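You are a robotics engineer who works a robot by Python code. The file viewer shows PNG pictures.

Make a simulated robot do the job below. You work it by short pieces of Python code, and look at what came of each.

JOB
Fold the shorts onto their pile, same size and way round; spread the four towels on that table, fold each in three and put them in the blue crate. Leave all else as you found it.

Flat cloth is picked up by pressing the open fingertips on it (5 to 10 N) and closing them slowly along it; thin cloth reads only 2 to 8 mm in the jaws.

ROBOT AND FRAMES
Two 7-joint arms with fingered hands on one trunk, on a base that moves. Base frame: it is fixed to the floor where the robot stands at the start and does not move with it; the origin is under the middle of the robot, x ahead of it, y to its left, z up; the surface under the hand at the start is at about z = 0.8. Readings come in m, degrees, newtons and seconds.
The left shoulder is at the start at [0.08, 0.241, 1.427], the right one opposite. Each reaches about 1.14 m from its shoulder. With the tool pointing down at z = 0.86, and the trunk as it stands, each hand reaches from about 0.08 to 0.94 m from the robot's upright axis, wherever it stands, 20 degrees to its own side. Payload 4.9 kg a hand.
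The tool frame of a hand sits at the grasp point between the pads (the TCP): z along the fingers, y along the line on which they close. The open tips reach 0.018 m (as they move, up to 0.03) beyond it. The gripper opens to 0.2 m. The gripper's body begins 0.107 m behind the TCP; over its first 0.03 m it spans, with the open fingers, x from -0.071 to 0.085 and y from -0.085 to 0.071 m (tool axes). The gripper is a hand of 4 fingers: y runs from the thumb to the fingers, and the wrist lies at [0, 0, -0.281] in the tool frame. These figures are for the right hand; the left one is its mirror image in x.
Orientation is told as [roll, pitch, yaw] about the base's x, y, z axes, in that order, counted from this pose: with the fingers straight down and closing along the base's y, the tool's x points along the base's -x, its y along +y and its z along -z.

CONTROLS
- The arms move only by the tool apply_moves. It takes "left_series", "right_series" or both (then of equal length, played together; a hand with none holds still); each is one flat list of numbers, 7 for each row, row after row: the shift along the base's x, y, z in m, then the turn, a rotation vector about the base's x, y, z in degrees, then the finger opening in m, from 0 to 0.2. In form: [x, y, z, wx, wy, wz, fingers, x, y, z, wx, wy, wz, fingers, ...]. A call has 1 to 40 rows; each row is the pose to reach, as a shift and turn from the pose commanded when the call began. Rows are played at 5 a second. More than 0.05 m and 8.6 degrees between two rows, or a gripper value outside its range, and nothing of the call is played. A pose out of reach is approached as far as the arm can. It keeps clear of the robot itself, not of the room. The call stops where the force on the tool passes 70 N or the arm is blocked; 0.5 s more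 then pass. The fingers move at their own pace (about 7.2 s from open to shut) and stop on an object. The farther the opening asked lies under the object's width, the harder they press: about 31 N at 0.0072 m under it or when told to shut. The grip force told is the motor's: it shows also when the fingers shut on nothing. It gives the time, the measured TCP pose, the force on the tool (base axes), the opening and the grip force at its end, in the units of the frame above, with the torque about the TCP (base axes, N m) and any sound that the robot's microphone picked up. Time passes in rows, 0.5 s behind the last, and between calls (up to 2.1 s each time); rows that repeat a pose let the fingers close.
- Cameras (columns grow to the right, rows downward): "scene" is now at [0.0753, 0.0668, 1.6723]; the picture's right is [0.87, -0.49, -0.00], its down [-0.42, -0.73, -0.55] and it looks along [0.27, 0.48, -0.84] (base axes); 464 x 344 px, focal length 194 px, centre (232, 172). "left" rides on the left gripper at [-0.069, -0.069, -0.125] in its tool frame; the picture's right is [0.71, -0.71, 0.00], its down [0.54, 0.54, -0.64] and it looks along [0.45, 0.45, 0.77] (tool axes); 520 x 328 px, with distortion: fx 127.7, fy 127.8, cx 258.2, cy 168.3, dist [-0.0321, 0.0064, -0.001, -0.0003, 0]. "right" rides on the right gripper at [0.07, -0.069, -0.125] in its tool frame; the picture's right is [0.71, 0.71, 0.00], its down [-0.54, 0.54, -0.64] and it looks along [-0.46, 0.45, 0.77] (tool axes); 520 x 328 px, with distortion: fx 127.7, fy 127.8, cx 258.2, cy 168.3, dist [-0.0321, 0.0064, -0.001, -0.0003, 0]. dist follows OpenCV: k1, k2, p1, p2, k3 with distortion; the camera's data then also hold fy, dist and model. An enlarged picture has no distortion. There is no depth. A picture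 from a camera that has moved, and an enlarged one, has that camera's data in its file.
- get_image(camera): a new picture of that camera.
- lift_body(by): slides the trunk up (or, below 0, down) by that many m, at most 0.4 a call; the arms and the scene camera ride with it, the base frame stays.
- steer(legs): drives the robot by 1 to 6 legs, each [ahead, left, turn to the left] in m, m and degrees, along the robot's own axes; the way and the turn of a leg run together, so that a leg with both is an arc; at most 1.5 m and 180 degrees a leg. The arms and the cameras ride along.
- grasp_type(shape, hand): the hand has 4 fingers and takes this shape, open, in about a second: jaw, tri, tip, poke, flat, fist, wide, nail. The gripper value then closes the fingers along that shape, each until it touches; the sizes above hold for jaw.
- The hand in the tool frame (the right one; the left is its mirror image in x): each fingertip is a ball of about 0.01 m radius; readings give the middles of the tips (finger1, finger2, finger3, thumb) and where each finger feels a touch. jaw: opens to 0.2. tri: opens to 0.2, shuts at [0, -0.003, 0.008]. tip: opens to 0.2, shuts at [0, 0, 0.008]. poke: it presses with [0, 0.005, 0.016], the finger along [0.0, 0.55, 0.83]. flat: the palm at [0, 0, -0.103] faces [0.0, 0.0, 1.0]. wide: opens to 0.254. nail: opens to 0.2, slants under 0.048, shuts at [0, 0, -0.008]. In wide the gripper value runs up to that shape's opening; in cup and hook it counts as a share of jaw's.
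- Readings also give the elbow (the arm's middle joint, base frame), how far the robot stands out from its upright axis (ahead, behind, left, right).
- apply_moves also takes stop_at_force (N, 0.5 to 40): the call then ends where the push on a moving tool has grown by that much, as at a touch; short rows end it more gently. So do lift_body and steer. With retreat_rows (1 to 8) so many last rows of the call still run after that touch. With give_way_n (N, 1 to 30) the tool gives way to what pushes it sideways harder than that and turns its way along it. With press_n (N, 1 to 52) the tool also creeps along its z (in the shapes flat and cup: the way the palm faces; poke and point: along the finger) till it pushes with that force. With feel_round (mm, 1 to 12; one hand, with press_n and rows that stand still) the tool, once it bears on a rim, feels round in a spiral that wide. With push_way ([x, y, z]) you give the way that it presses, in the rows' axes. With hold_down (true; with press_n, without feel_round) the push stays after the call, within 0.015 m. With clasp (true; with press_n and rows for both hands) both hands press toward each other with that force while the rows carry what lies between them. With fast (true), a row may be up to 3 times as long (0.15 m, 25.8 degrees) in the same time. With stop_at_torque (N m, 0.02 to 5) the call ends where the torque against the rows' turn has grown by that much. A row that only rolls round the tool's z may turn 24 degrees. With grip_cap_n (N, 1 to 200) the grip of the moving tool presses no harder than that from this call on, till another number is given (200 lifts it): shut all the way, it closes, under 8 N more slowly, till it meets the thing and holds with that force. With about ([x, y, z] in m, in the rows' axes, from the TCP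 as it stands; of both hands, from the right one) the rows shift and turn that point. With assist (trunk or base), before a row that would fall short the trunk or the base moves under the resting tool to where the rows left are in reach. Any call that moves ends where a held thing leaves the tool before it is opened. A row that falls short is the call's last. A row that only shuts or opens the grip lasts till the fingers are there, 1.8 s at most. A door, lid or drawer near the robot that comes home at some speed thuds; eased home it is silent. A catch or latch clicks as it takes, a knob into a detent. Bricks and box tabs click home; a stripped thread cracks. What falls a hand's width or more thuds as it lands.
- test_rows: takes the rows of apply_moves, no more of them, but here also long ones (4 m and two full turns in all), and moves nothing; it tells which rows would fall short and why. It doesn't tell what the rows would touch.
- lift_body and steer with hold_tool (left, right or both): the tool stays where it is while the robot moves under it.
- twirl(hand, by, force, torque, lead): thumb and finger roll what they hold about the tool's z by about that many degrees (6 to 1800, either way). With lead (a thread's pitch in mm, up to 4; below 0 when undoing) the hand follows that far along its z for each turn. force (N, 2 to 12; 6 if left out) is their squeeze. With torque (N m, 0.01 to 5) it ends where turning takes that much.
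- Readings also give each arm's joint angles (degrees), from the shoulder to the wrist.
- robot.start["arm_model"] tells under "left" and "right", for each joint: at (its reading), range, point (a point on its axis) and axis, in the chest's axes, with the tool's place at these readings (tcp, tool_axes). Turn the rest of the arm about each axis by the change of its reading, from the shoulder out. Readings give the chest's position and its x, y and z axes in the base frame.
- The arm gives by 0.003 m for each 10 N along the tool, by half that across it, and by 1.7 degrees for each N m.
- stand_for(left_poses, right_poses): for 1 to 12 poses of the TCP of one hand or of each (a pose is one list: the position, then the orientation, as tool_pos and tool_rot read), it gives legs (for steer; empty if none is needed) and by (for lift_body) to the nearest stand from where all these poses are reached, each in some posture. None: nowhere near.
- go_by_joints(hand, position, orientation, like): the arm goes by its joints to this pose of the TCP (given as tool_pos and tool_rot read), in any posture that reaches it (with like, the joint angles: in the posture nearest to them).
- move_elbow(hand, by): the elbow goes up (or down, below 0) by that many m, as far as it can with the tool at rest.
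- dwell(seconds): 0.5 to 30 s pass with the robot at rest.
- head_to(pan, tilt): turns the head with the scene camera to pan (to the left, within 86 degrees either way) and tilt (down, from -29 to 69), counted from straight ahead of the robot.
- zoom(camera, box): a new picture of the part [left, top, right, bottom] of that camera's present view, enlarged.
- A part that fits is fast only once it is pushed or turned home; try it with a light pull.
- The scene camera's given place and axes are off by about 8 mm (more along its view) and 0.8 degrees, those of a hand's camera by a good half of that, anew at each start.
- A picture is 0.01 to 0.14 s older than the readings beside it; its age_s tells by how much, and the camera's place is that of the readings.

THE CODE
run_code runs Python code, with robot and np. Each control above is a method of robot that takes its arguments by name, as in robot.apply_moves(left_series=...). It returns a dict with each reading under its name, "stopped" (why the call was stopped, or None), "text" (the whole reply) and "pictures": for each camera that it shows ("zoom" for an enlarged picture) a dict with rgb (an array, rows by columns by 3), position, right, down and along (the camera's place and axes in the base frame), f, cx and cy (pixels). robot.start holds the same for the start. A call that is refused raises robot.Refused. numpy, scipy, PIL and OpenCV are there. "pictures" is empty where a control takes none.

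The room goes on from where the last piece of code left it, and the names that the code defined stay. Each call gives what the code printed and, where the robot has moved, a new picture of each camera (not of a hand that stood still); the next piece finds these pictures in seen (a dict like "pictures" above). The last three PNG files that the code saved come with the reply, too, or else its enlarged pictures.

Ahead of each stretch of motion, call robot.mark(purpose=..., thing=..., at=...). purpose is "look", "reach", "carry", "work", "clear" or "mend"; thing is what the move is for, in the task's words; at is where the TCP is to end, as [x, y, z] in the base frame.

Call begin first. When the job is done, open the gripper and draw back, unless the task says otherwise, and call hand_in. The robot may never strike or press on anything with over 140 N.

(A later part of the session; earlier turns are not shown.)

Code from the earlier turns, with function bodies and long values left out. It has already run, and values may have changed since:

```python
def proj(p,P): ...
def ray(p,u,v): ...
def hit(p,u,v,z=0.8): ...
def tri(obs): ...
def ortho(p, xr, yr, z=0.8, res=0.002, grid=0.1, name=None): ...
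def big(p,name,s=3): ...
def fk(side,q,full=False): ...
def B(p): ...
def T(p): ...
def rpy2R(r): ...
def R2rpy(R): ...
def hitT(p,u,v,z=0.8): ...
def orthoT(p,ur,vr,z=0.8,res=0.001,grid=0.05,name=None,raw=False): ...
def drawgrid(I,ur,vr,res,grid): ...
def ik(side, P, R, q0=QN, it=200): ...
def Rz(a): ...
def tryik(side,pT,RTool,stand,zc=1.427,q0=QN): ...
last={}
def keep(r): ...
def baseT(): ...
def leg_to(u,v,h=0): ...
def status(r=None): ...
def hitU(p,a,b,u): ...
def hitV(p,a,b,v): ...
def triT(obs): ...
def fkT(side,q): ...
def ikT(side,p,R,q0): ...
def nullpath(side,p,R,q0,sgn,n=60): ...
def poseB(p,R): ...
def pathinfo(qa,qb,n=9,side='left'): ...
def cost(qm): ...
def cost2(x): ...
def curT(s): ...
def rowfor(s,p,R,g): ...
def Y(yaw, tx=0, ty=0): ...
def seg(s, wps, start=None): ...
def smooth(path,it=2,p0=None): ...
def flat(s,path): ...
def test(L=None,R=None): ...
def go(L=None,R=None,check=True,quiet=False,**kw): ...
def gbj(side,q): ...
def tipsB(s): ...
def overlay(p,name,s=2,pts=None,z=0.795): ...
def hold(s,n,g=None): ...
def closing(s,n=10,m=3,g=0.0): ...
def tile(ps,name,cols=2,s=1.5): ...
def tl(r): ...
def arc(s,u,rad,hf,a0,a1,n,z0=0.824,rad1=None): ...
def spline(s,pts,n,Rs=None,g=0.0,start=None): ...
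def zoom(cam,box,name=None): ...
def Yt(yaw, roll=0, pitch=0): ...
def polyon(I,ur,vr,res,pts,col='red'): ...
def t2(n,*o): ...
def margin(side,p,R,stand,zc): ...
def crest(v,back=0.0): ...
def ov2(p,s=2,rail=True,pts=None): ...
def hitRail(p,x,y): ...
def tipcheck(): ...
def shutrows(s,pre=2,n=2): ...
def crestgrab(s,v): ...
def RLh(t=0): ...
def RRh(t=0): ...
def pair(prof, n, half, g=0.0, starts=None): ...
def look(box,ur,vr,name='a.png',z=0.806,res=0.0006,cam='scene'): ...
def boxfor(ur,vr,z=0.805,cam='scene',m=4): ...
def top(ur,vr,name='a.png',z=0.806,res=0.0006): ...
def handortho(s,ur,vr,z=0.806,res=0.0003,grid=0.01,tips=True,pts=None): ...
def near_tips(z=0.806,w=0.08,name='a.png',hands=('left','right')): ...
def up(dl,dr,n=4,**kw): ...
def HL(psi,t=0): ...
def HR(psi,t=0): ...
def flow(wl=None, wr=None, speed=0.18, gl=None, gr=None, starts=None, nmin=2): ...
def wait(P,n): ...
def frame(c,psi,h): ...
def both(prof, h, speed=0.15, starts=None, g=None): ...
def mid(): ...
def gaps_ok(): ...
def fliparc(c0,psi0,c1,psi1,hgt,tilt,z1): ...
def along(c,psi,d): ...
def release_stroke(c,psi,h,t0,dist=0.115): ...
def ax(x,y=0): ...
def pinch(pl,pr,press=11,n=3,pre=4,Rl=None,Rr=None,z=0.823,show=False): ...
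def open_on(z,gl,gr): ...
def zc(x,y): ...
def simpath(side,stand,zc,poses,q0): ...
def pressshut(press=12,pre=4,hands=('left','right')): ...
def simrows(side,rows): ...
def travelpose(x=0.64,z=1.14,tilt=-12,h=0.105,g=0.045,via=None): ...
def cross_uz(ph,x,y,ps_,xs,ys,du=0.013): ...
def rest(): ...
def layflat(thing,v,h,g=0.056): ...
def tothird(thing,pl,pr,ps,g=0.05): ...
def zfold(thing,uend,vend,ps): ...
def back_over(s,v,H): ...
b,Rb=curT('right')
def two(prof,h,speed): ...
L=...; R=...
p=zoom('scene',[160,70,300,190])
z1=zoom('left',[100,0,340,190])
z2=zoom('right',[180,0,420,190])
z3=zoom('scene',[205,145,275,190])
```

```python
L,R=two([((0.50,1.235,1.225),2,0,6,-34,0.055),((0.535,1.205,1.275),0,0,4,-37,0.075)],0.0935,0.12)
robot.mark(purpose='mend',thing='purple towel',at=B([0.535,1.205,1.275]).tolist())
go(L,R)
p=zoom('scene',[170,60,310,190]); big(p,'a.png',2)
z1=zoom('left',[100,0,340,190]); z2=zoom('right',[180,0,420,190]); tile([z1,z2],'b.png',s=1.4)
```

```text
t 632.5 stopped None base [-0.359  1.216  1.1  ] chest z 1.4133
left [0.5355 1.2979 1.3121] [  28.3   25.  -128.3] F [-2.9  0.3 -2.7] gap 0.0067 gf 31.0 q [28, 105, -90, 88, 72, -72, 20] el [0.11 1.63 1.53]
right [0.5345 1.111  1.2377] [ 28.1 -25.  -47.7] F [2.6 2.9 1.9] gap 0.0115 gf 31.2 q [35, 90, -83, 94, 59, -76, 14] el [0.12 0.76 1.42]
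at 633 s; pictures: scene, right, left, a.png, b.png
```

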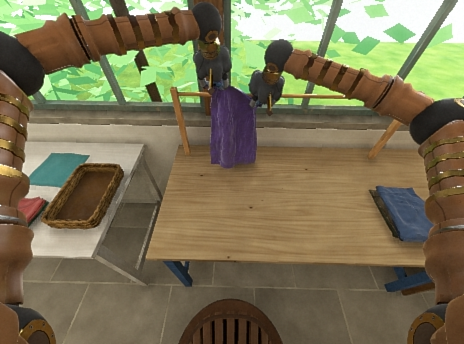

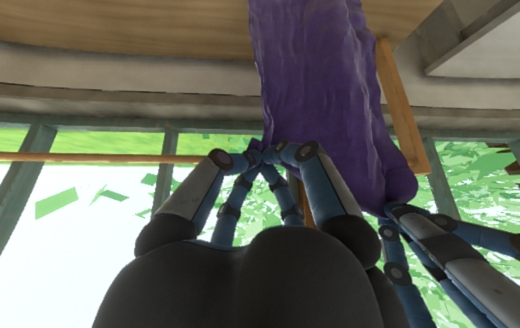

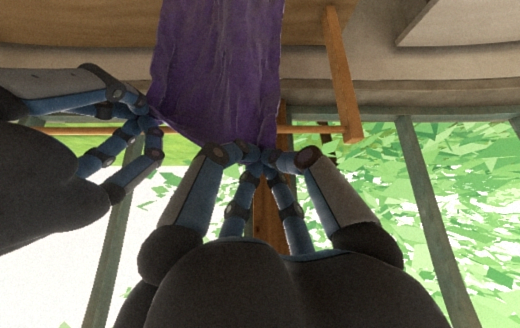

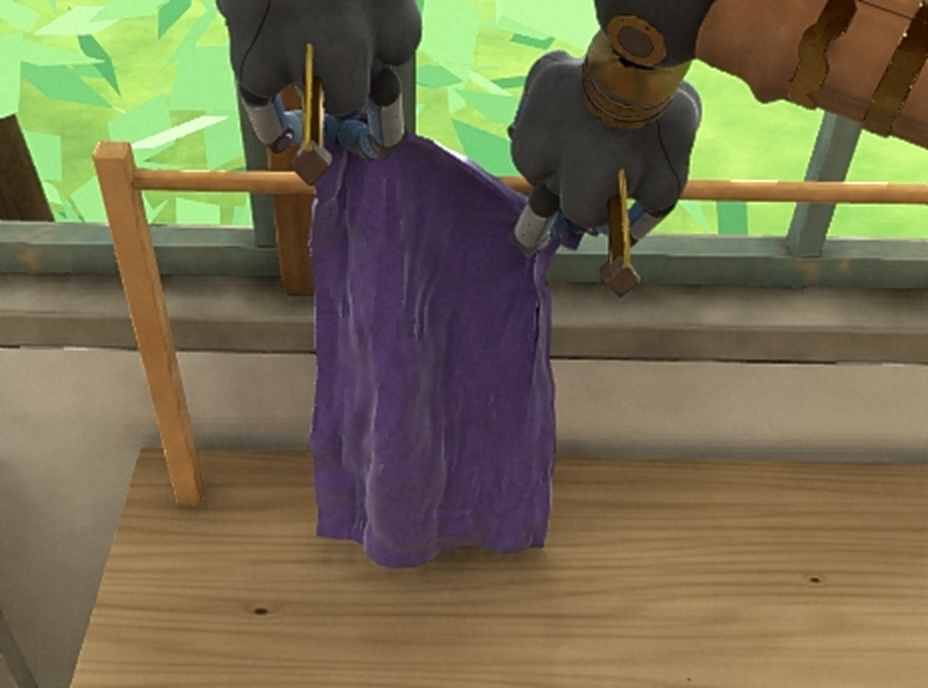

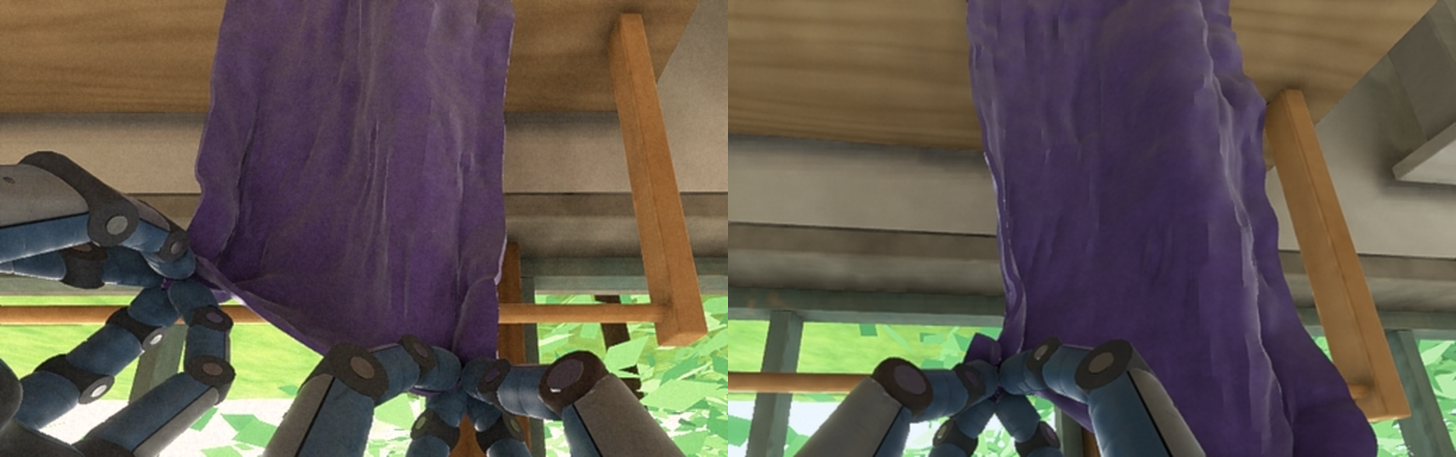

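```python
vm=1.205
Lp=[(0.515,1.262,-36),(0.375,1.112,-28),(0.228,0.962,-18),(0.115,0.862,-7),(0.066,0.825,0)]
Rp=[(0.515,1.195,-36),(0.385,1.06,-28),(0.255,0.93,-18),(0.165,0.855,-7),(0.122,0.827,0)]
dv=[0.187,0.192,0.194,0.192,0.191]
wl=[((u,vm+d/2,z),HL(0,t)) for (u,z,t),d in zip(Lp,dv)]; wr=[((u,vm-d/2,z),HR(2,t)) for (u,z,t),d in zip(Rp,dv)]
L,R=flow(wl,wr,speed=0.19)
robot.mark(purpose='work',thing='purple towel',at=B([0.094,vm,0.826]).tolist())
go(L,R)
top((-0.02,0.62),(0.88,1.52),'a.png',res=0.00064)
near_tips(name='b.png',w=0.09)
```

```text
t 638.0 stopped None base [-0.359  1.216  1.1  ] chest z 1.4144
left [0.0651 1.301  0.8264] [  -0.2    0.  -135.1] F [ 1.7 -0.6  1.7] gap 0.007 gf 31.4 q [36, 72, -125, 122, 55, -72, 51] el [0.07 1.69 1.26]
right [0.1217 1.1096 0.8293] [  0.5  -0.2 -43.2] F [3.8 1.3 5.5] gap 0.0115 gf 31.1 q [49, 63, -117, 119, 53, -81, 34] el [0.02 0.72 1.2 ]
at 638 s; pictures: scene, right, left, a.png, b.png
```

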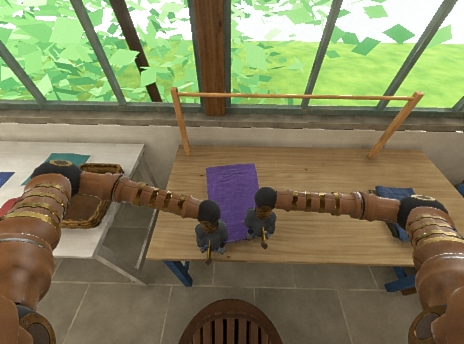

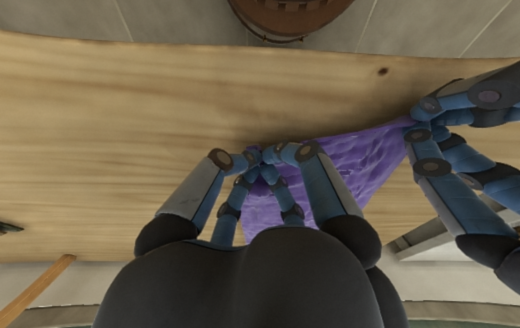

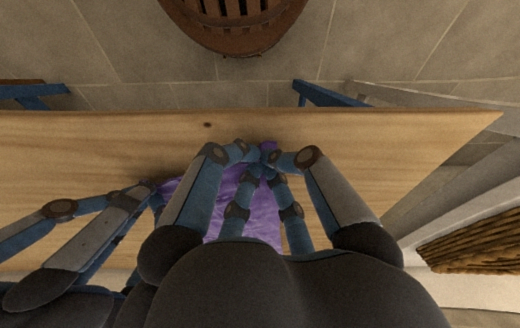

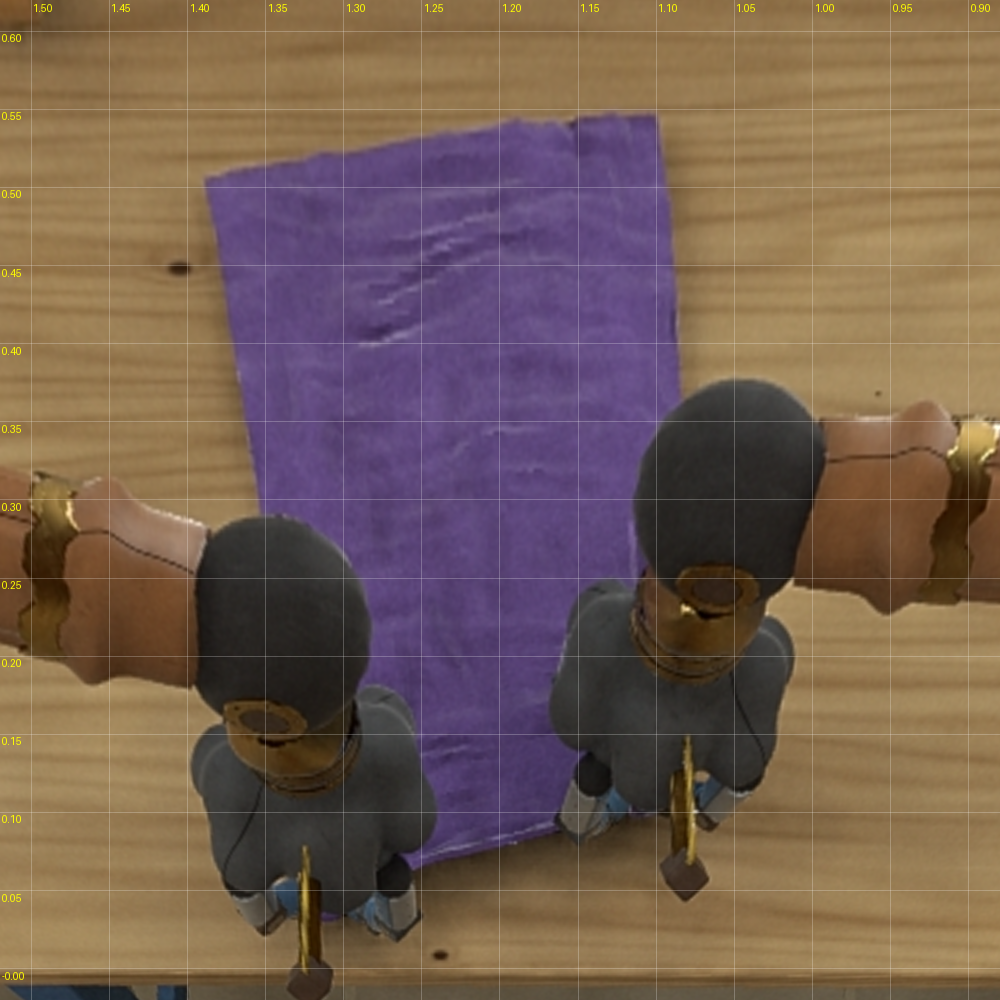

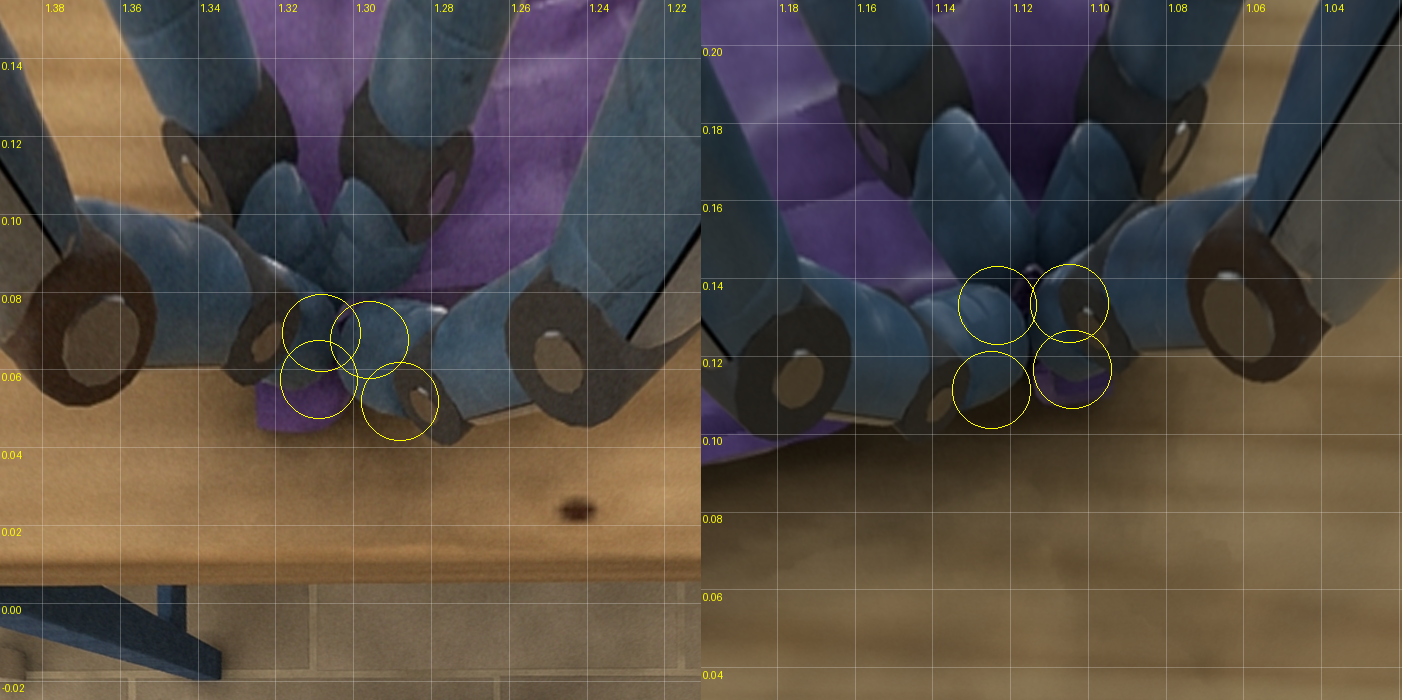

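```python
robot.mark(purpose='clear',thing='purple towel',at=B([0.094,1.205,0.827]).tolist())
a,Ra=curT('left'); b,Rb=curT('right')
go([((a[0],a[1]+0.002,0.8255),Ra,0.056)],[((b[0]-0.004,b[1]-0.004,0.8275),Rb,0.06)])
near_tips(name='b.png',w=0.09)
z1=zoom('left',[180,90,340,230]); z2=zoom('right',[180,90,340,230]); tile([z1,z2],'a.png',s=1.4)
```

```text
t 639.5 stopped None base [-0.359  1.216  1.1  ] chest z 1.4142
left [0.0651 1.3026 0.8247] [  -0.3    0.  -135.1] F [ 0.3 -0.4  0.3] gap 0.0563 gf 0.0 q [36, 72, -125, 122, 55, -72, 51] el [0.07 1.69 1.26]
right [0.1183 1.105  0.8254] [  0.2   0.  -43.2] F [0.7 0.3 1.1] gap 0.058 gf 0.0 q [49, 63, -118, 119, 52, -81, 34] el [0.01 0.71 1.2 ]
at 640 s; pictures: scene, right, left, b.png, a.png
```

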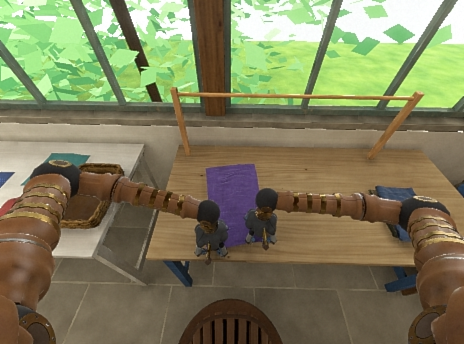

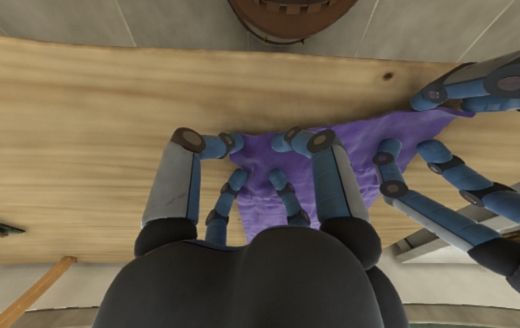

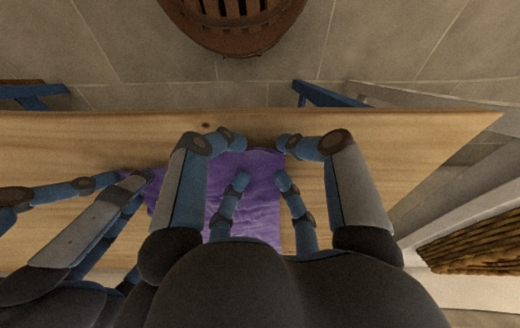

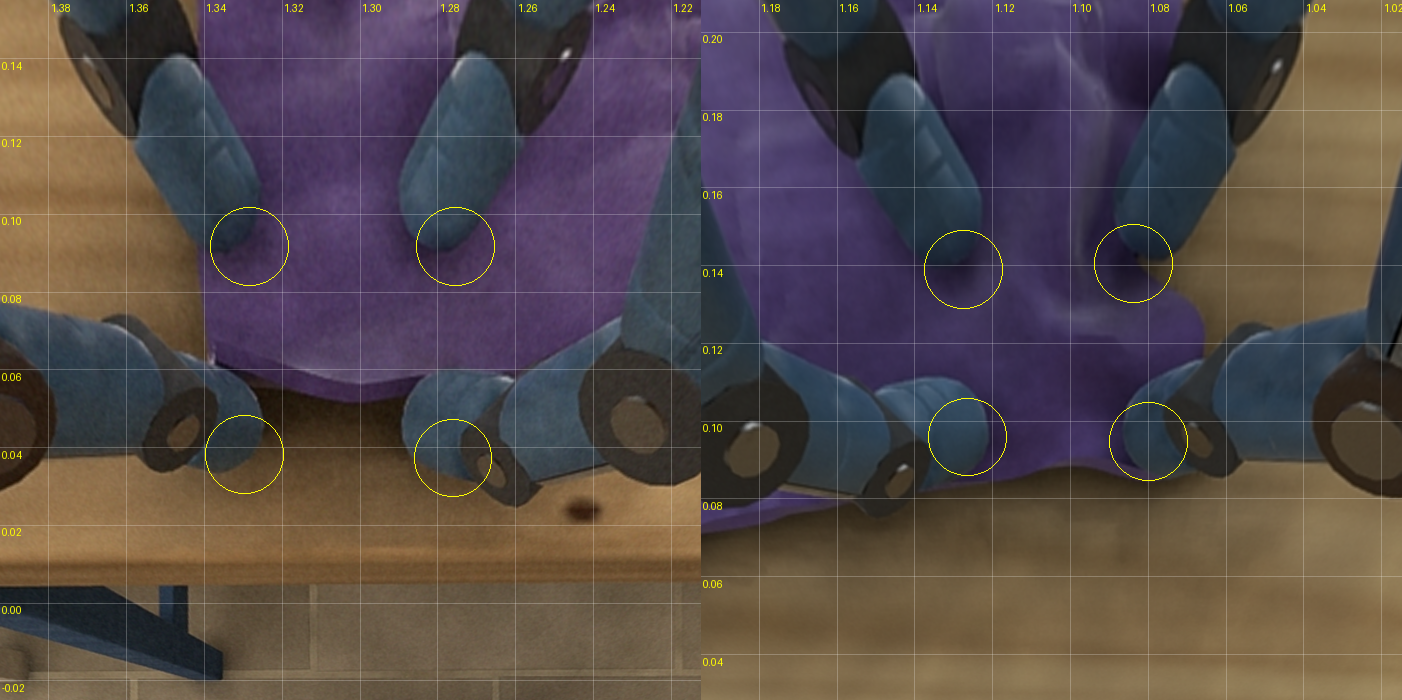

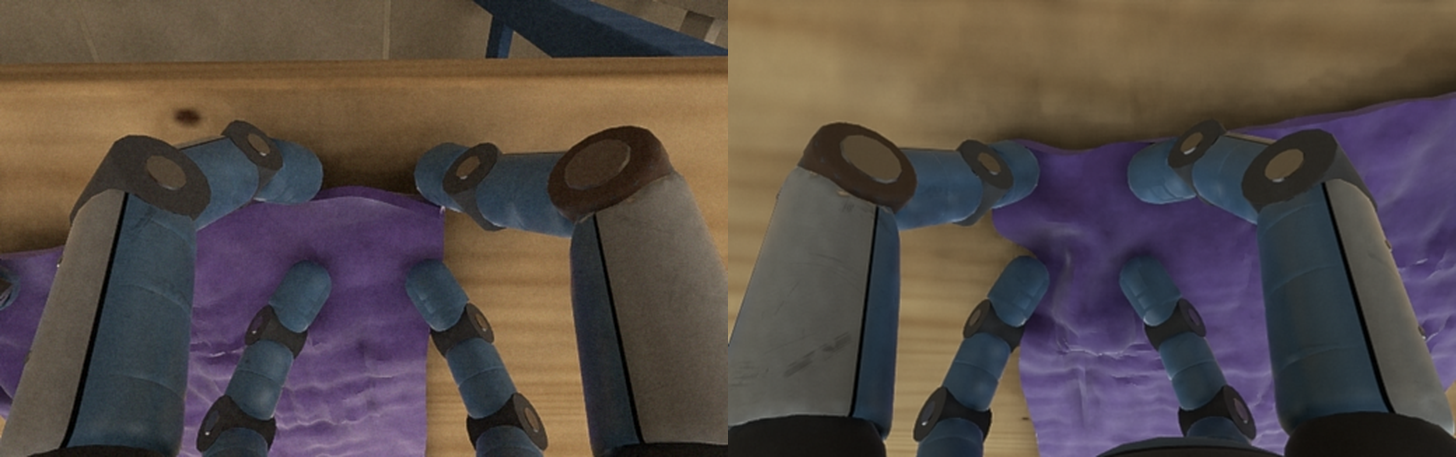

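```python
a,Ra=curT('left'); b,Rb=curT('right')
robot.mark(purpose='work',thing='purple towel',at=B([b[0]-0.012,b[1]-0.012,0.824]).tolist())
R=seg('right',[(1,(b[0]-0.002,b[1]-0.002,0.823),None,None),(3,(b[0]-0.013,b[1]-0.014,0.8225),None,None)])
go(None,R,quiet=True)
pl=(0.388,1.326); pr=(0.417,1.125); ps=8
if rest(): tothird('purple towel',pl,pr,ps)
near_tips(name='c.png')
top((-0.02,0.62),(0.88,1.52),'a.png',res=0.00064)
```

```text
t 645.2 stopped None base [-0.359  1.216  1.1  ] chest z 1.4144
left [0.3895 1.326  0.8554] [   0.3    0.  -127.2] F [-0.1  0.5  0.8] gap 0.0496 gf 0.1 q [24, 76, -108, 75, 80, -68, 16] el [0.12 1.61 1.3 ]
right [0.4167 1.1253 0.8549] [ -0.1  -0.2 -36.6] F [0.3 1.5 0. ] gap 0.0498 gf 0.0 q [25, 69, -98, 70, 72, -76, -4] el [0.12 0.85 1.25]
at 645 s; pictures: scene, right, left, c.png, a.png
```

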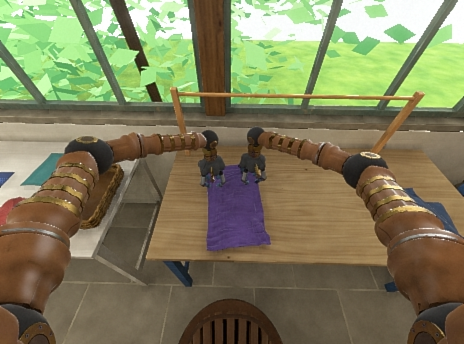

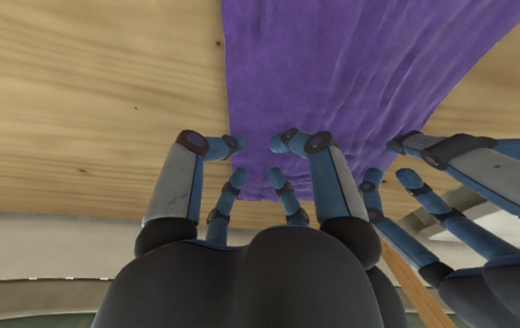

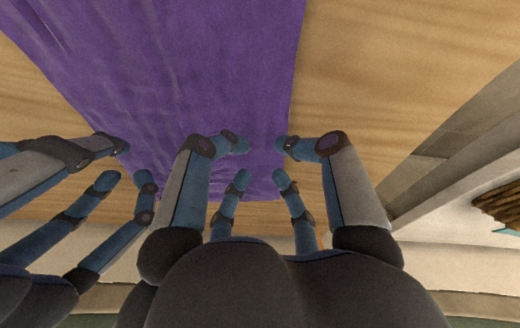

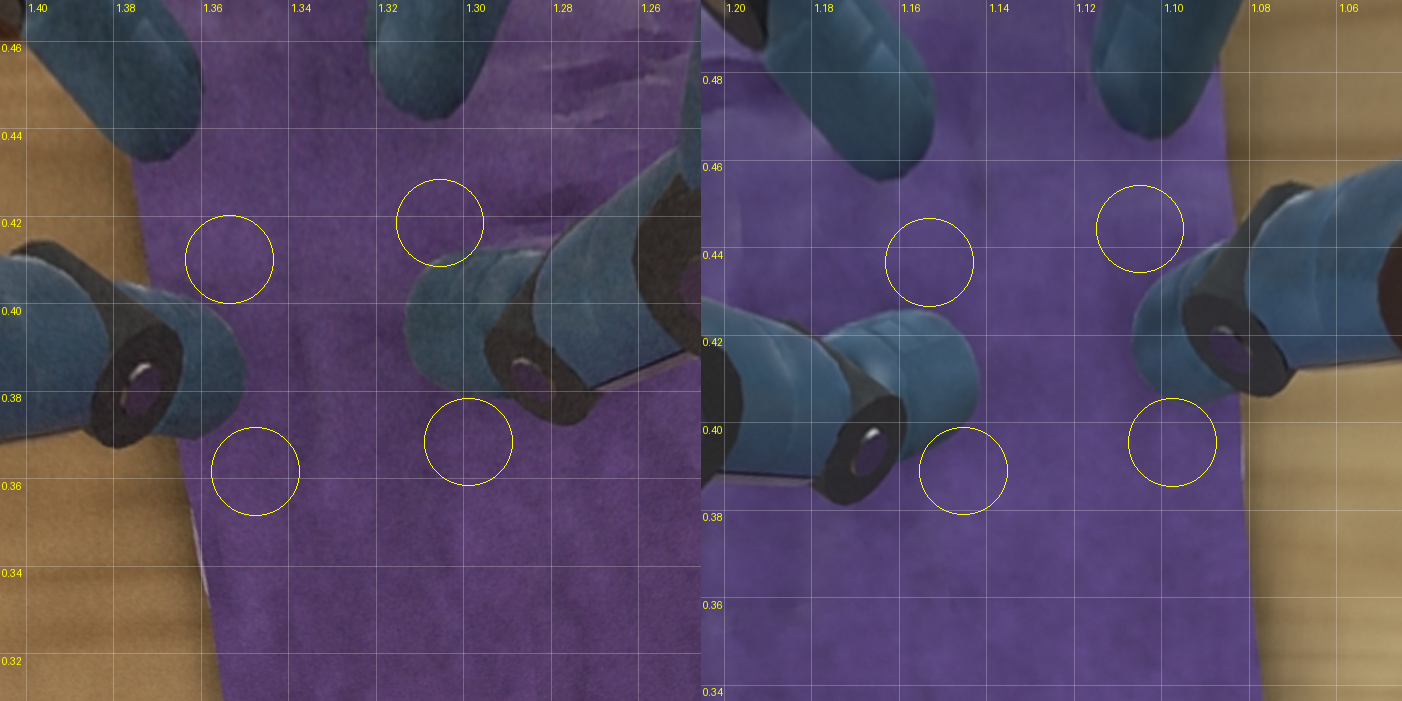

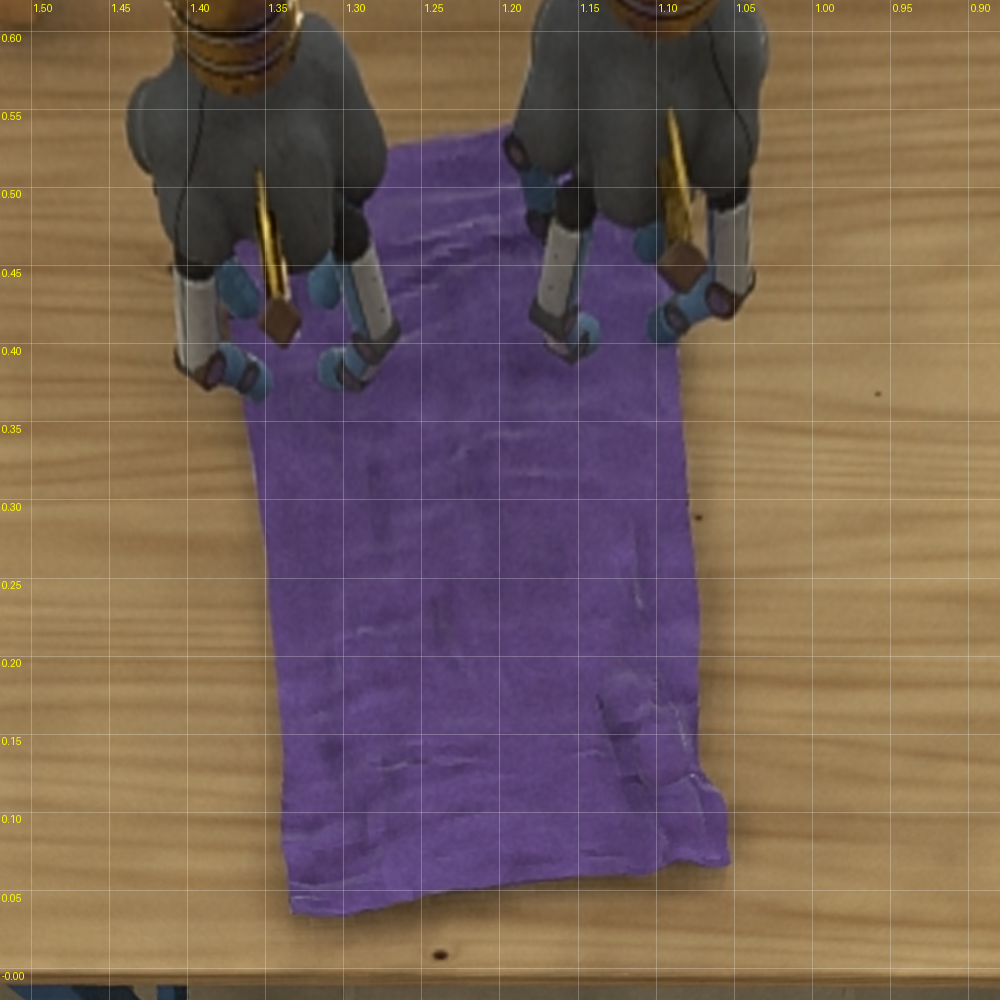

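```python
z3=zoom('scene',[235,205,285,255]); big(z3,'a.png',2)
```

```text
at 645 s; pictures: a.png
```

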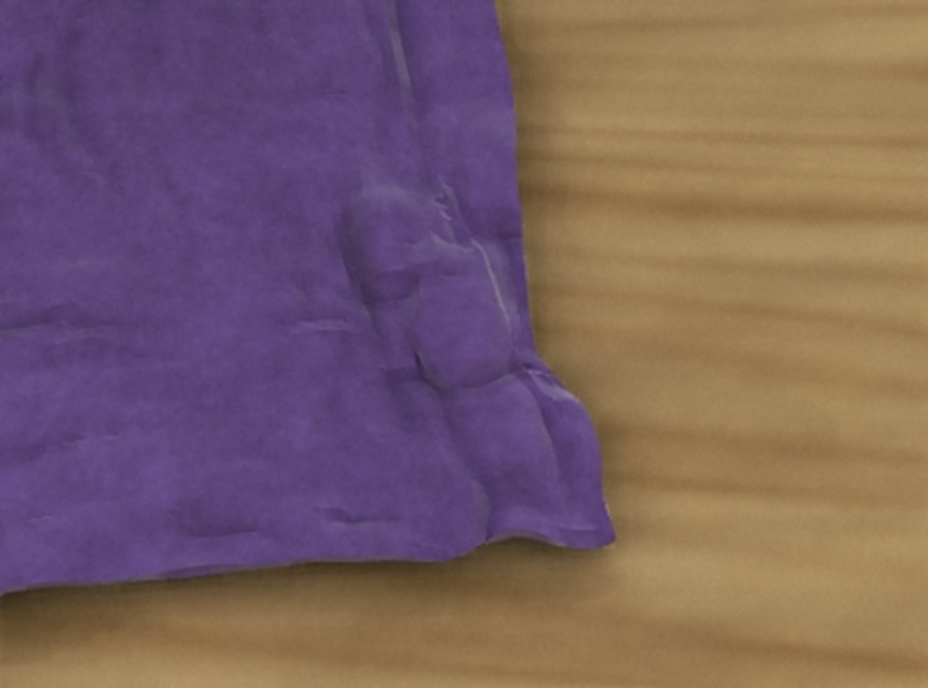

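```python
robot.mark(purpose='reach',thing='purple towel',at=B([0.403,1.225,0.822]).tolist())
pinch((0.388,1.329),(0.417,1.122),press=11,Rl=HL(9),Rr=HR(6),z=0.824,n=2,pre=3)
if min(last['left_finger_gap'],last['right_finger_gap'])>0.0105 and rest():
    zfold('purple towel',0.097,1.199,6.5)
    top((-0.02,0.42),(0.98,1.42),'a.png',res=0.0005)
    near_tips(z=0.812,name='b.png')
```

```text
t 649.7 stopped None base [-0.359  1.216  1.1  ] chest z 1.4144
left [0.3886 1.3263 0.8234] [ 1.000e-01 -3.000e-01 -1.259e+02] F [ 2.1 -3.5  9.8] gap 0.0073 gf 30.9 q [23, 73, -108, 71, 79, -67, 16] el [0.12 1.6  1.27]
right [0.4171 1.1239 0.8216] [  0.1   0.1 -38.7] F [1.9 5.  8.5] gap 0.0087 gf 30.8 q [24, 67, -98, 66, 71, -74, -4] el [0.12 0.86 1.23]
at 650 s; pictures: scene, right, left
```

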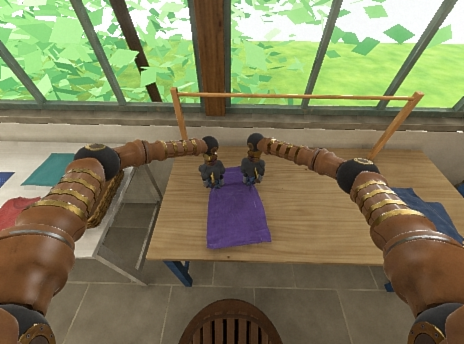

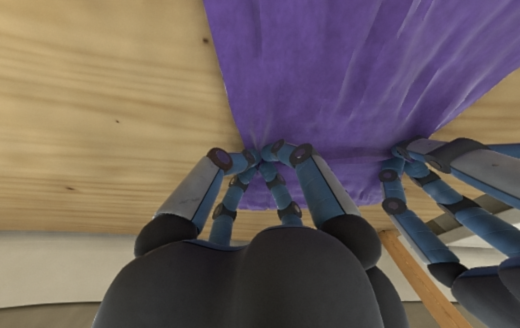

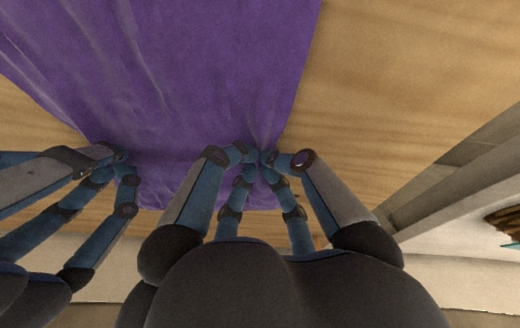

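```python
z1=zoom('left',[205,115,315,200]); z2=zoom('right',[205,115,315,200]); z3=zoom('scene',[190,155,275,205]); tile([z1,z2,z3],'a.png',s=1.4)
print(last.get('left_fingertips'),last.get('right_fingertips'))
print([k for k in last])
```

```text
[[-0.018, 0.0024, 0.0085], [-0.0023, 0.0147, 0.0093], [0.0136, 0.0014, 0.0085], [0.0002, -0.0096, 0.0076]] [[0.0183, 0.0022, 0.008], [0.0006, 0.0142, 0.0085], [-0.0173, 0.0003, 0.0054], [0.0, -0.0081, 0.0068]]
['stopped', 'time', 'left_tool_pos', 'left_tool_rot', 'left_force', 'left_torque', 'left_finger_gap', 'left_grasp_force', 'left_shape', 'left_fingertips', 'left_joint angles', 'left_elbow', 'right_tool_pos', 'right_tool_rot', 'right_force', 'right_torque', 'right_finger_gap', 'right_grasp_force', 'right_shape', 'right_fingertips', 'right_joint angles', 'right_elbow', 'trunk travel left (down, up)', 'robot x, y, heading', 'stands out', 'chest position', 'chest axes', 'head pan, tilt', "left joints allow a turn about the tool's z of", "right joints allow a turn about the tool's z of", 'left_mean force', 'right_mean force', 'stopped in row 1 (left hand)', 'stopped in row 3 (right hand)', 'stopped in row 3 (left hand)', 'stopped in row 2 (left hand)', 'stopped in row 4 (right hand)', 'stopped in row 4 (left hand)']
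at 650 s; pictures: a.png
```

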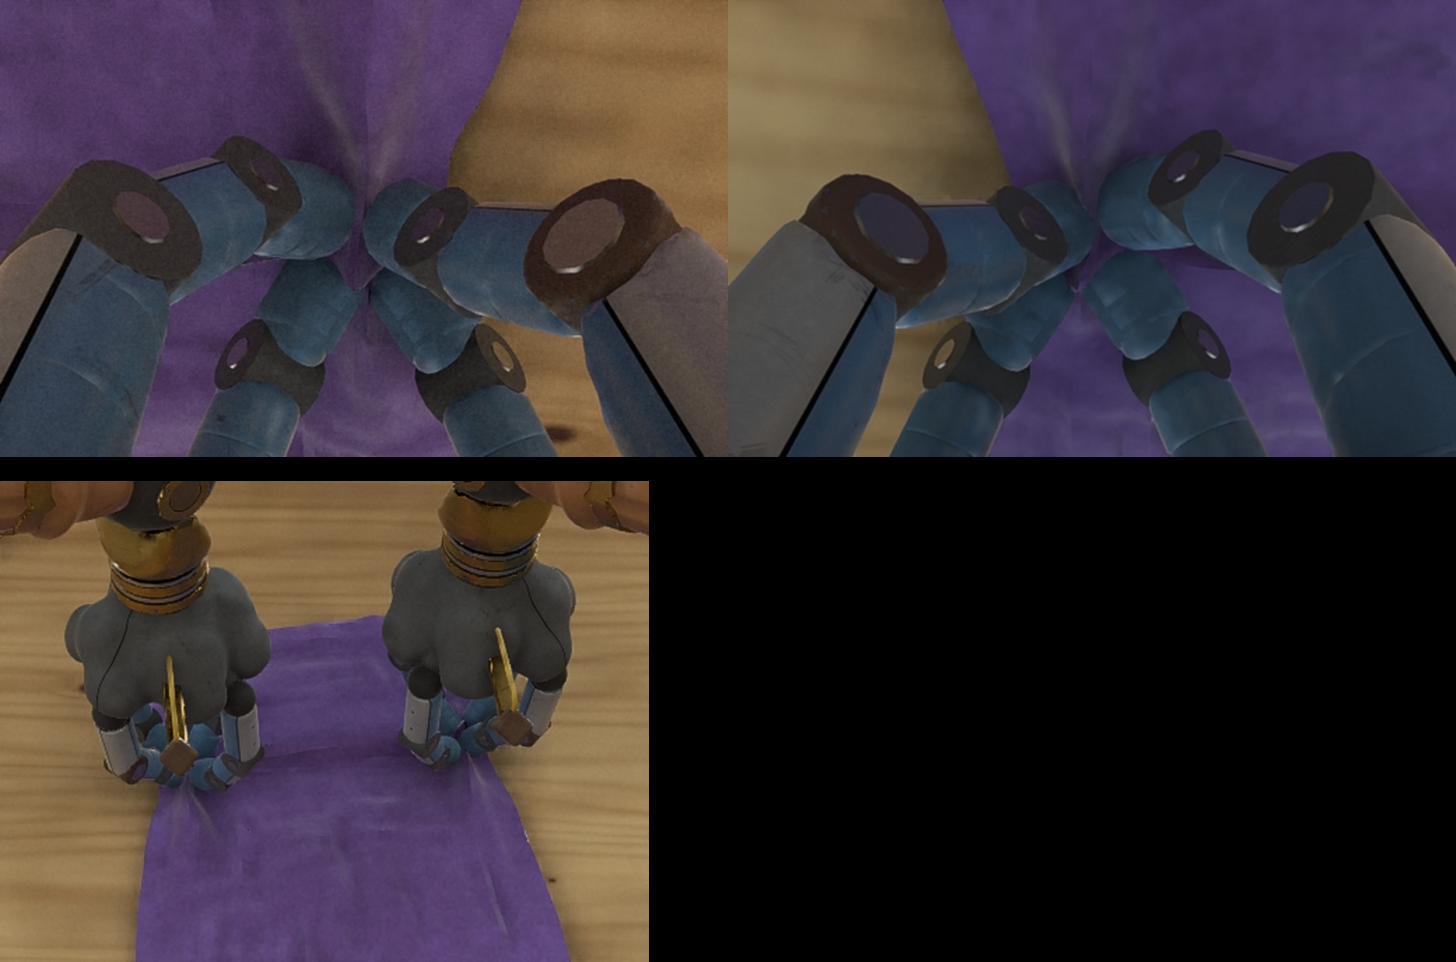

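```python
zfold('purple towel',0.097,1.199,6.5)
top((-0.02,0.42),(0.98,1.42),'a.png',res=0.0005)
near_tips(z=0.812,name='b.png')
```

```text
t 653.1 stopped None base [-0.359  1.216  1.1  ] chest z 1.4139
left [0.0861 1.2996 0.8307] [ 2.000e-01  1.000e-01 -1.285e+02] F [ 4.5 -2.1 10.2] gap 0.007 gf 30.6 q [36, 72, -123, 120, 56, -72, 55] el [0.07 1.69 1.26]
right [0.1085 1.099  0.8294] [  0.    0.1 -38.6] F [5.1 5.5 7.9] gap 0.0084 gf 30.8 q [50, 64, -119, 120, 52, -81, 30] el [0.01 0.7  1.2 ]
at 653 s; pictures: scene, right, left, a.png, b.png
```

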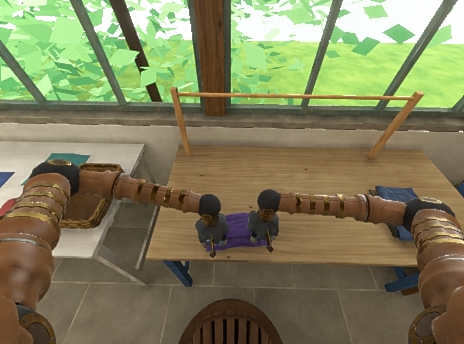

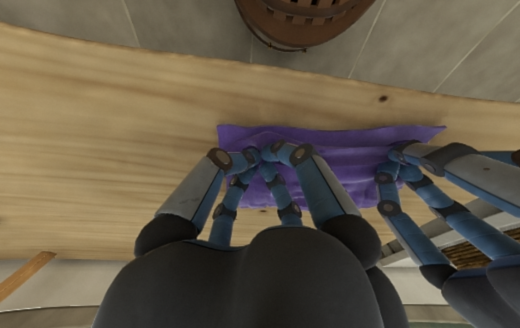

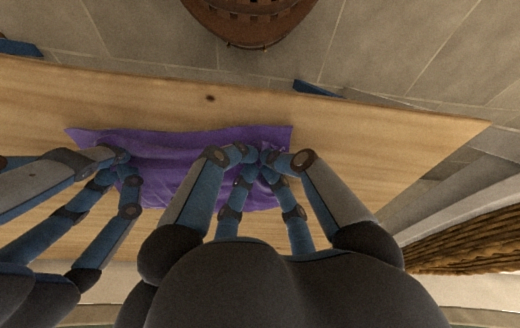

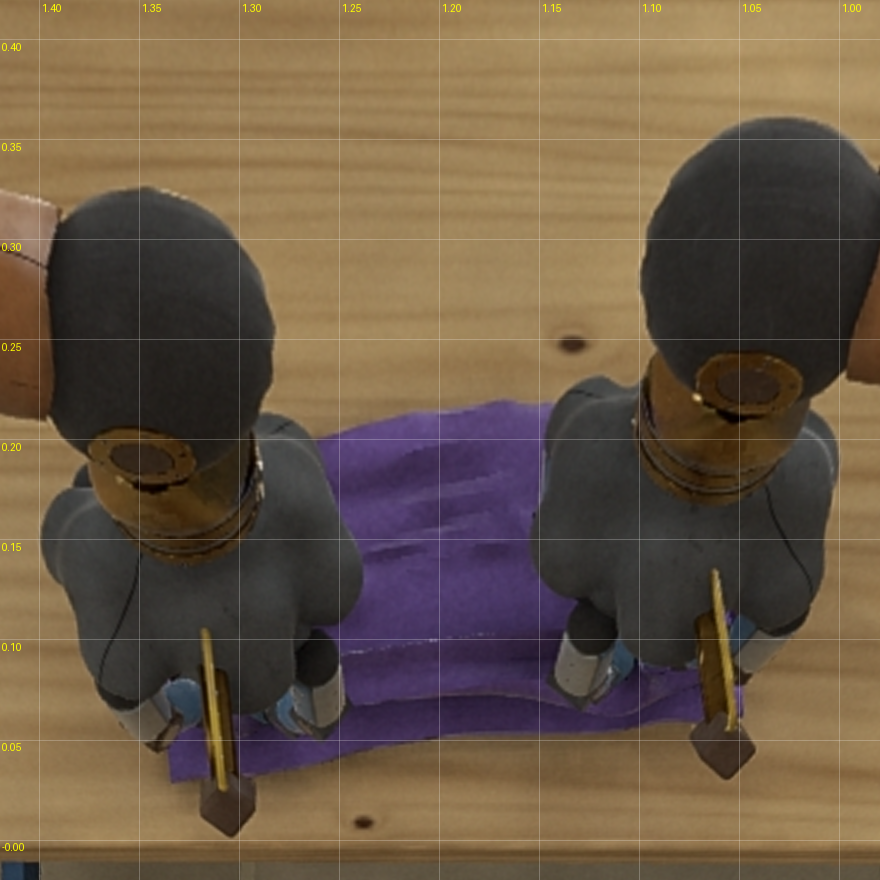

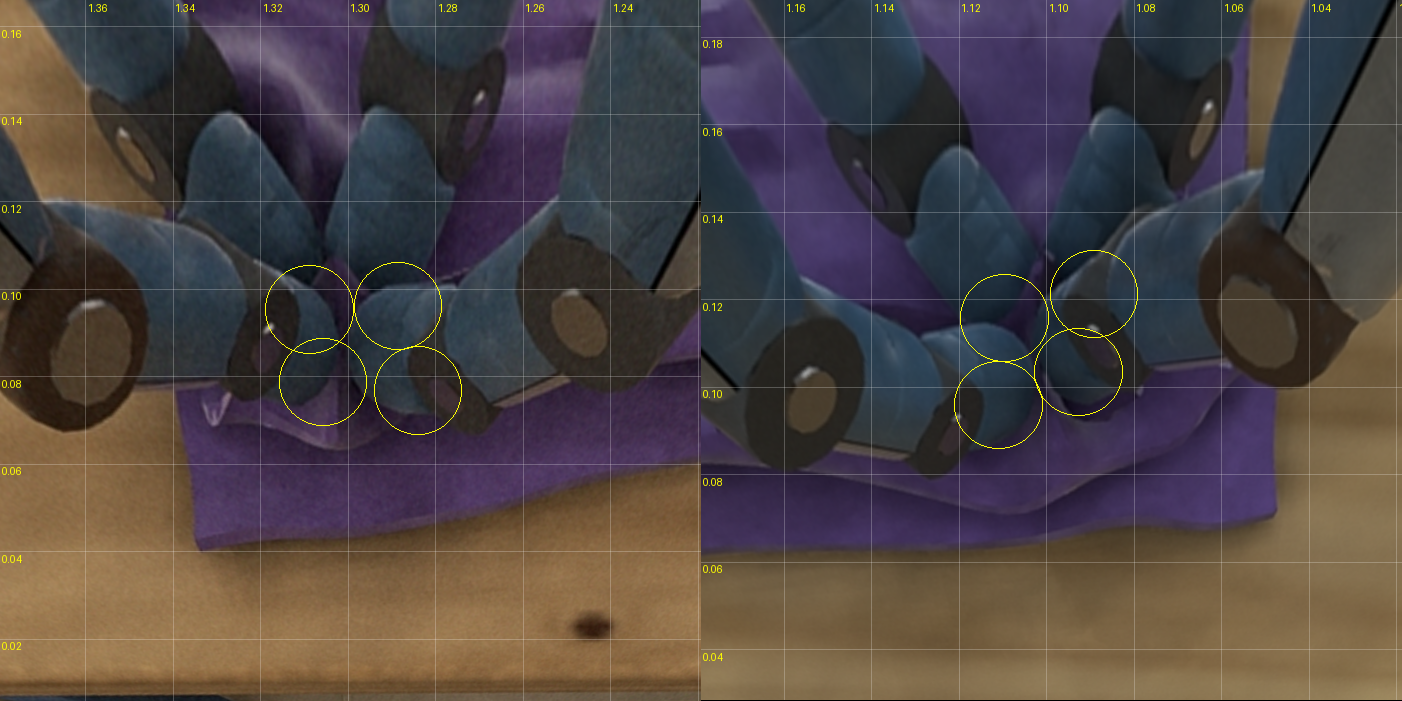

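```python
robot.mark(purpose='clear',thing='purple towel',at=B([0.097,1.199,0.834]).tolist())
a,Ra=curT('left'); b,Rb=curT('right')
L=[((a[0]-0.002,a[1]+0.001,0.833),Ra,0.054)]*2; R=[((b[0]-0.001,b[1],0.8325),Rb,0.054)]*2
go(L,R)
if rest():
    robot.mark(purpose='reach',thing='purple towel',at=B([0.176,1.205,0.862]).tolist())
    L,R=flow([((a[0]+0.001,a[1]+0.001,0.866),HL(6.5)),((0.125,1.303,0.878),HL(6.5)),((0.160,1.306,0.866),HL(6.5))],[((b[0]+0.001,b[1],0.866),HR(6.5)),((0.15,1.103,0.878),HR(6.5)),((0.186,1.107,0.866),HR(6.5))],speed=0.15,gl=0.054,gr=0.054)
    go(L,R)
near_tips(z=0.815,name='b.png')
top((-0.02,0.42),(0.98,1.42),'a.png',z=0.812,res=0.0005)
```

```text
t 654.0 stopped None base [-0.359  1.216  1.1  ] chest z 1.4134
left [0.0825 1.3027 0.8294] [-2.000e-01  1.000e-01 -1.284e+02] F [-0.2  2.   2.3] gap 0.0613 gf 2.2 q [37, 72, -124, 121, 56, -73, 55] el [0.07 1.69 1.26]
right [0.107 1.098 0.831] [ -0.4   0.2 -38.7] F [3.2 2.4 0.6] gap 0.0608 gf 1.7 q [50, 64, -119, 121, 53, -82, 30] el [0.01 0.7  1.2 ]
STOPPED stopped in row 5 (right hand): the held thing left the tool; the commanded pose is now the measured one
t 655.6 stopped stopped in row 5 (right hand): the held thing left the tool; the commanded pose is now the measured one base [-0.359  1.216  1.1  ] chest z 1.4137
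left [0.1597 1.3052 0.8655] [  -0.4    0.  -128.5] F [0.3 0.3 0.1] gap 0.0535 gf 0.1 q [35, 76, -117, 114, 66, -72, 46] el [0.08 1.69 1.29]
right [0.1857 1.1059 0.866 ] [ -0.3   0.  -38.7] F [0.1 2.3 0.4] gap 0.0518 gf 0.1 q [45, 67, -110, 113, 60, -83, 24] el [0.04 0.72 1.22]
at 656 s; pictures: scene, right, left, b.png, a.png
```

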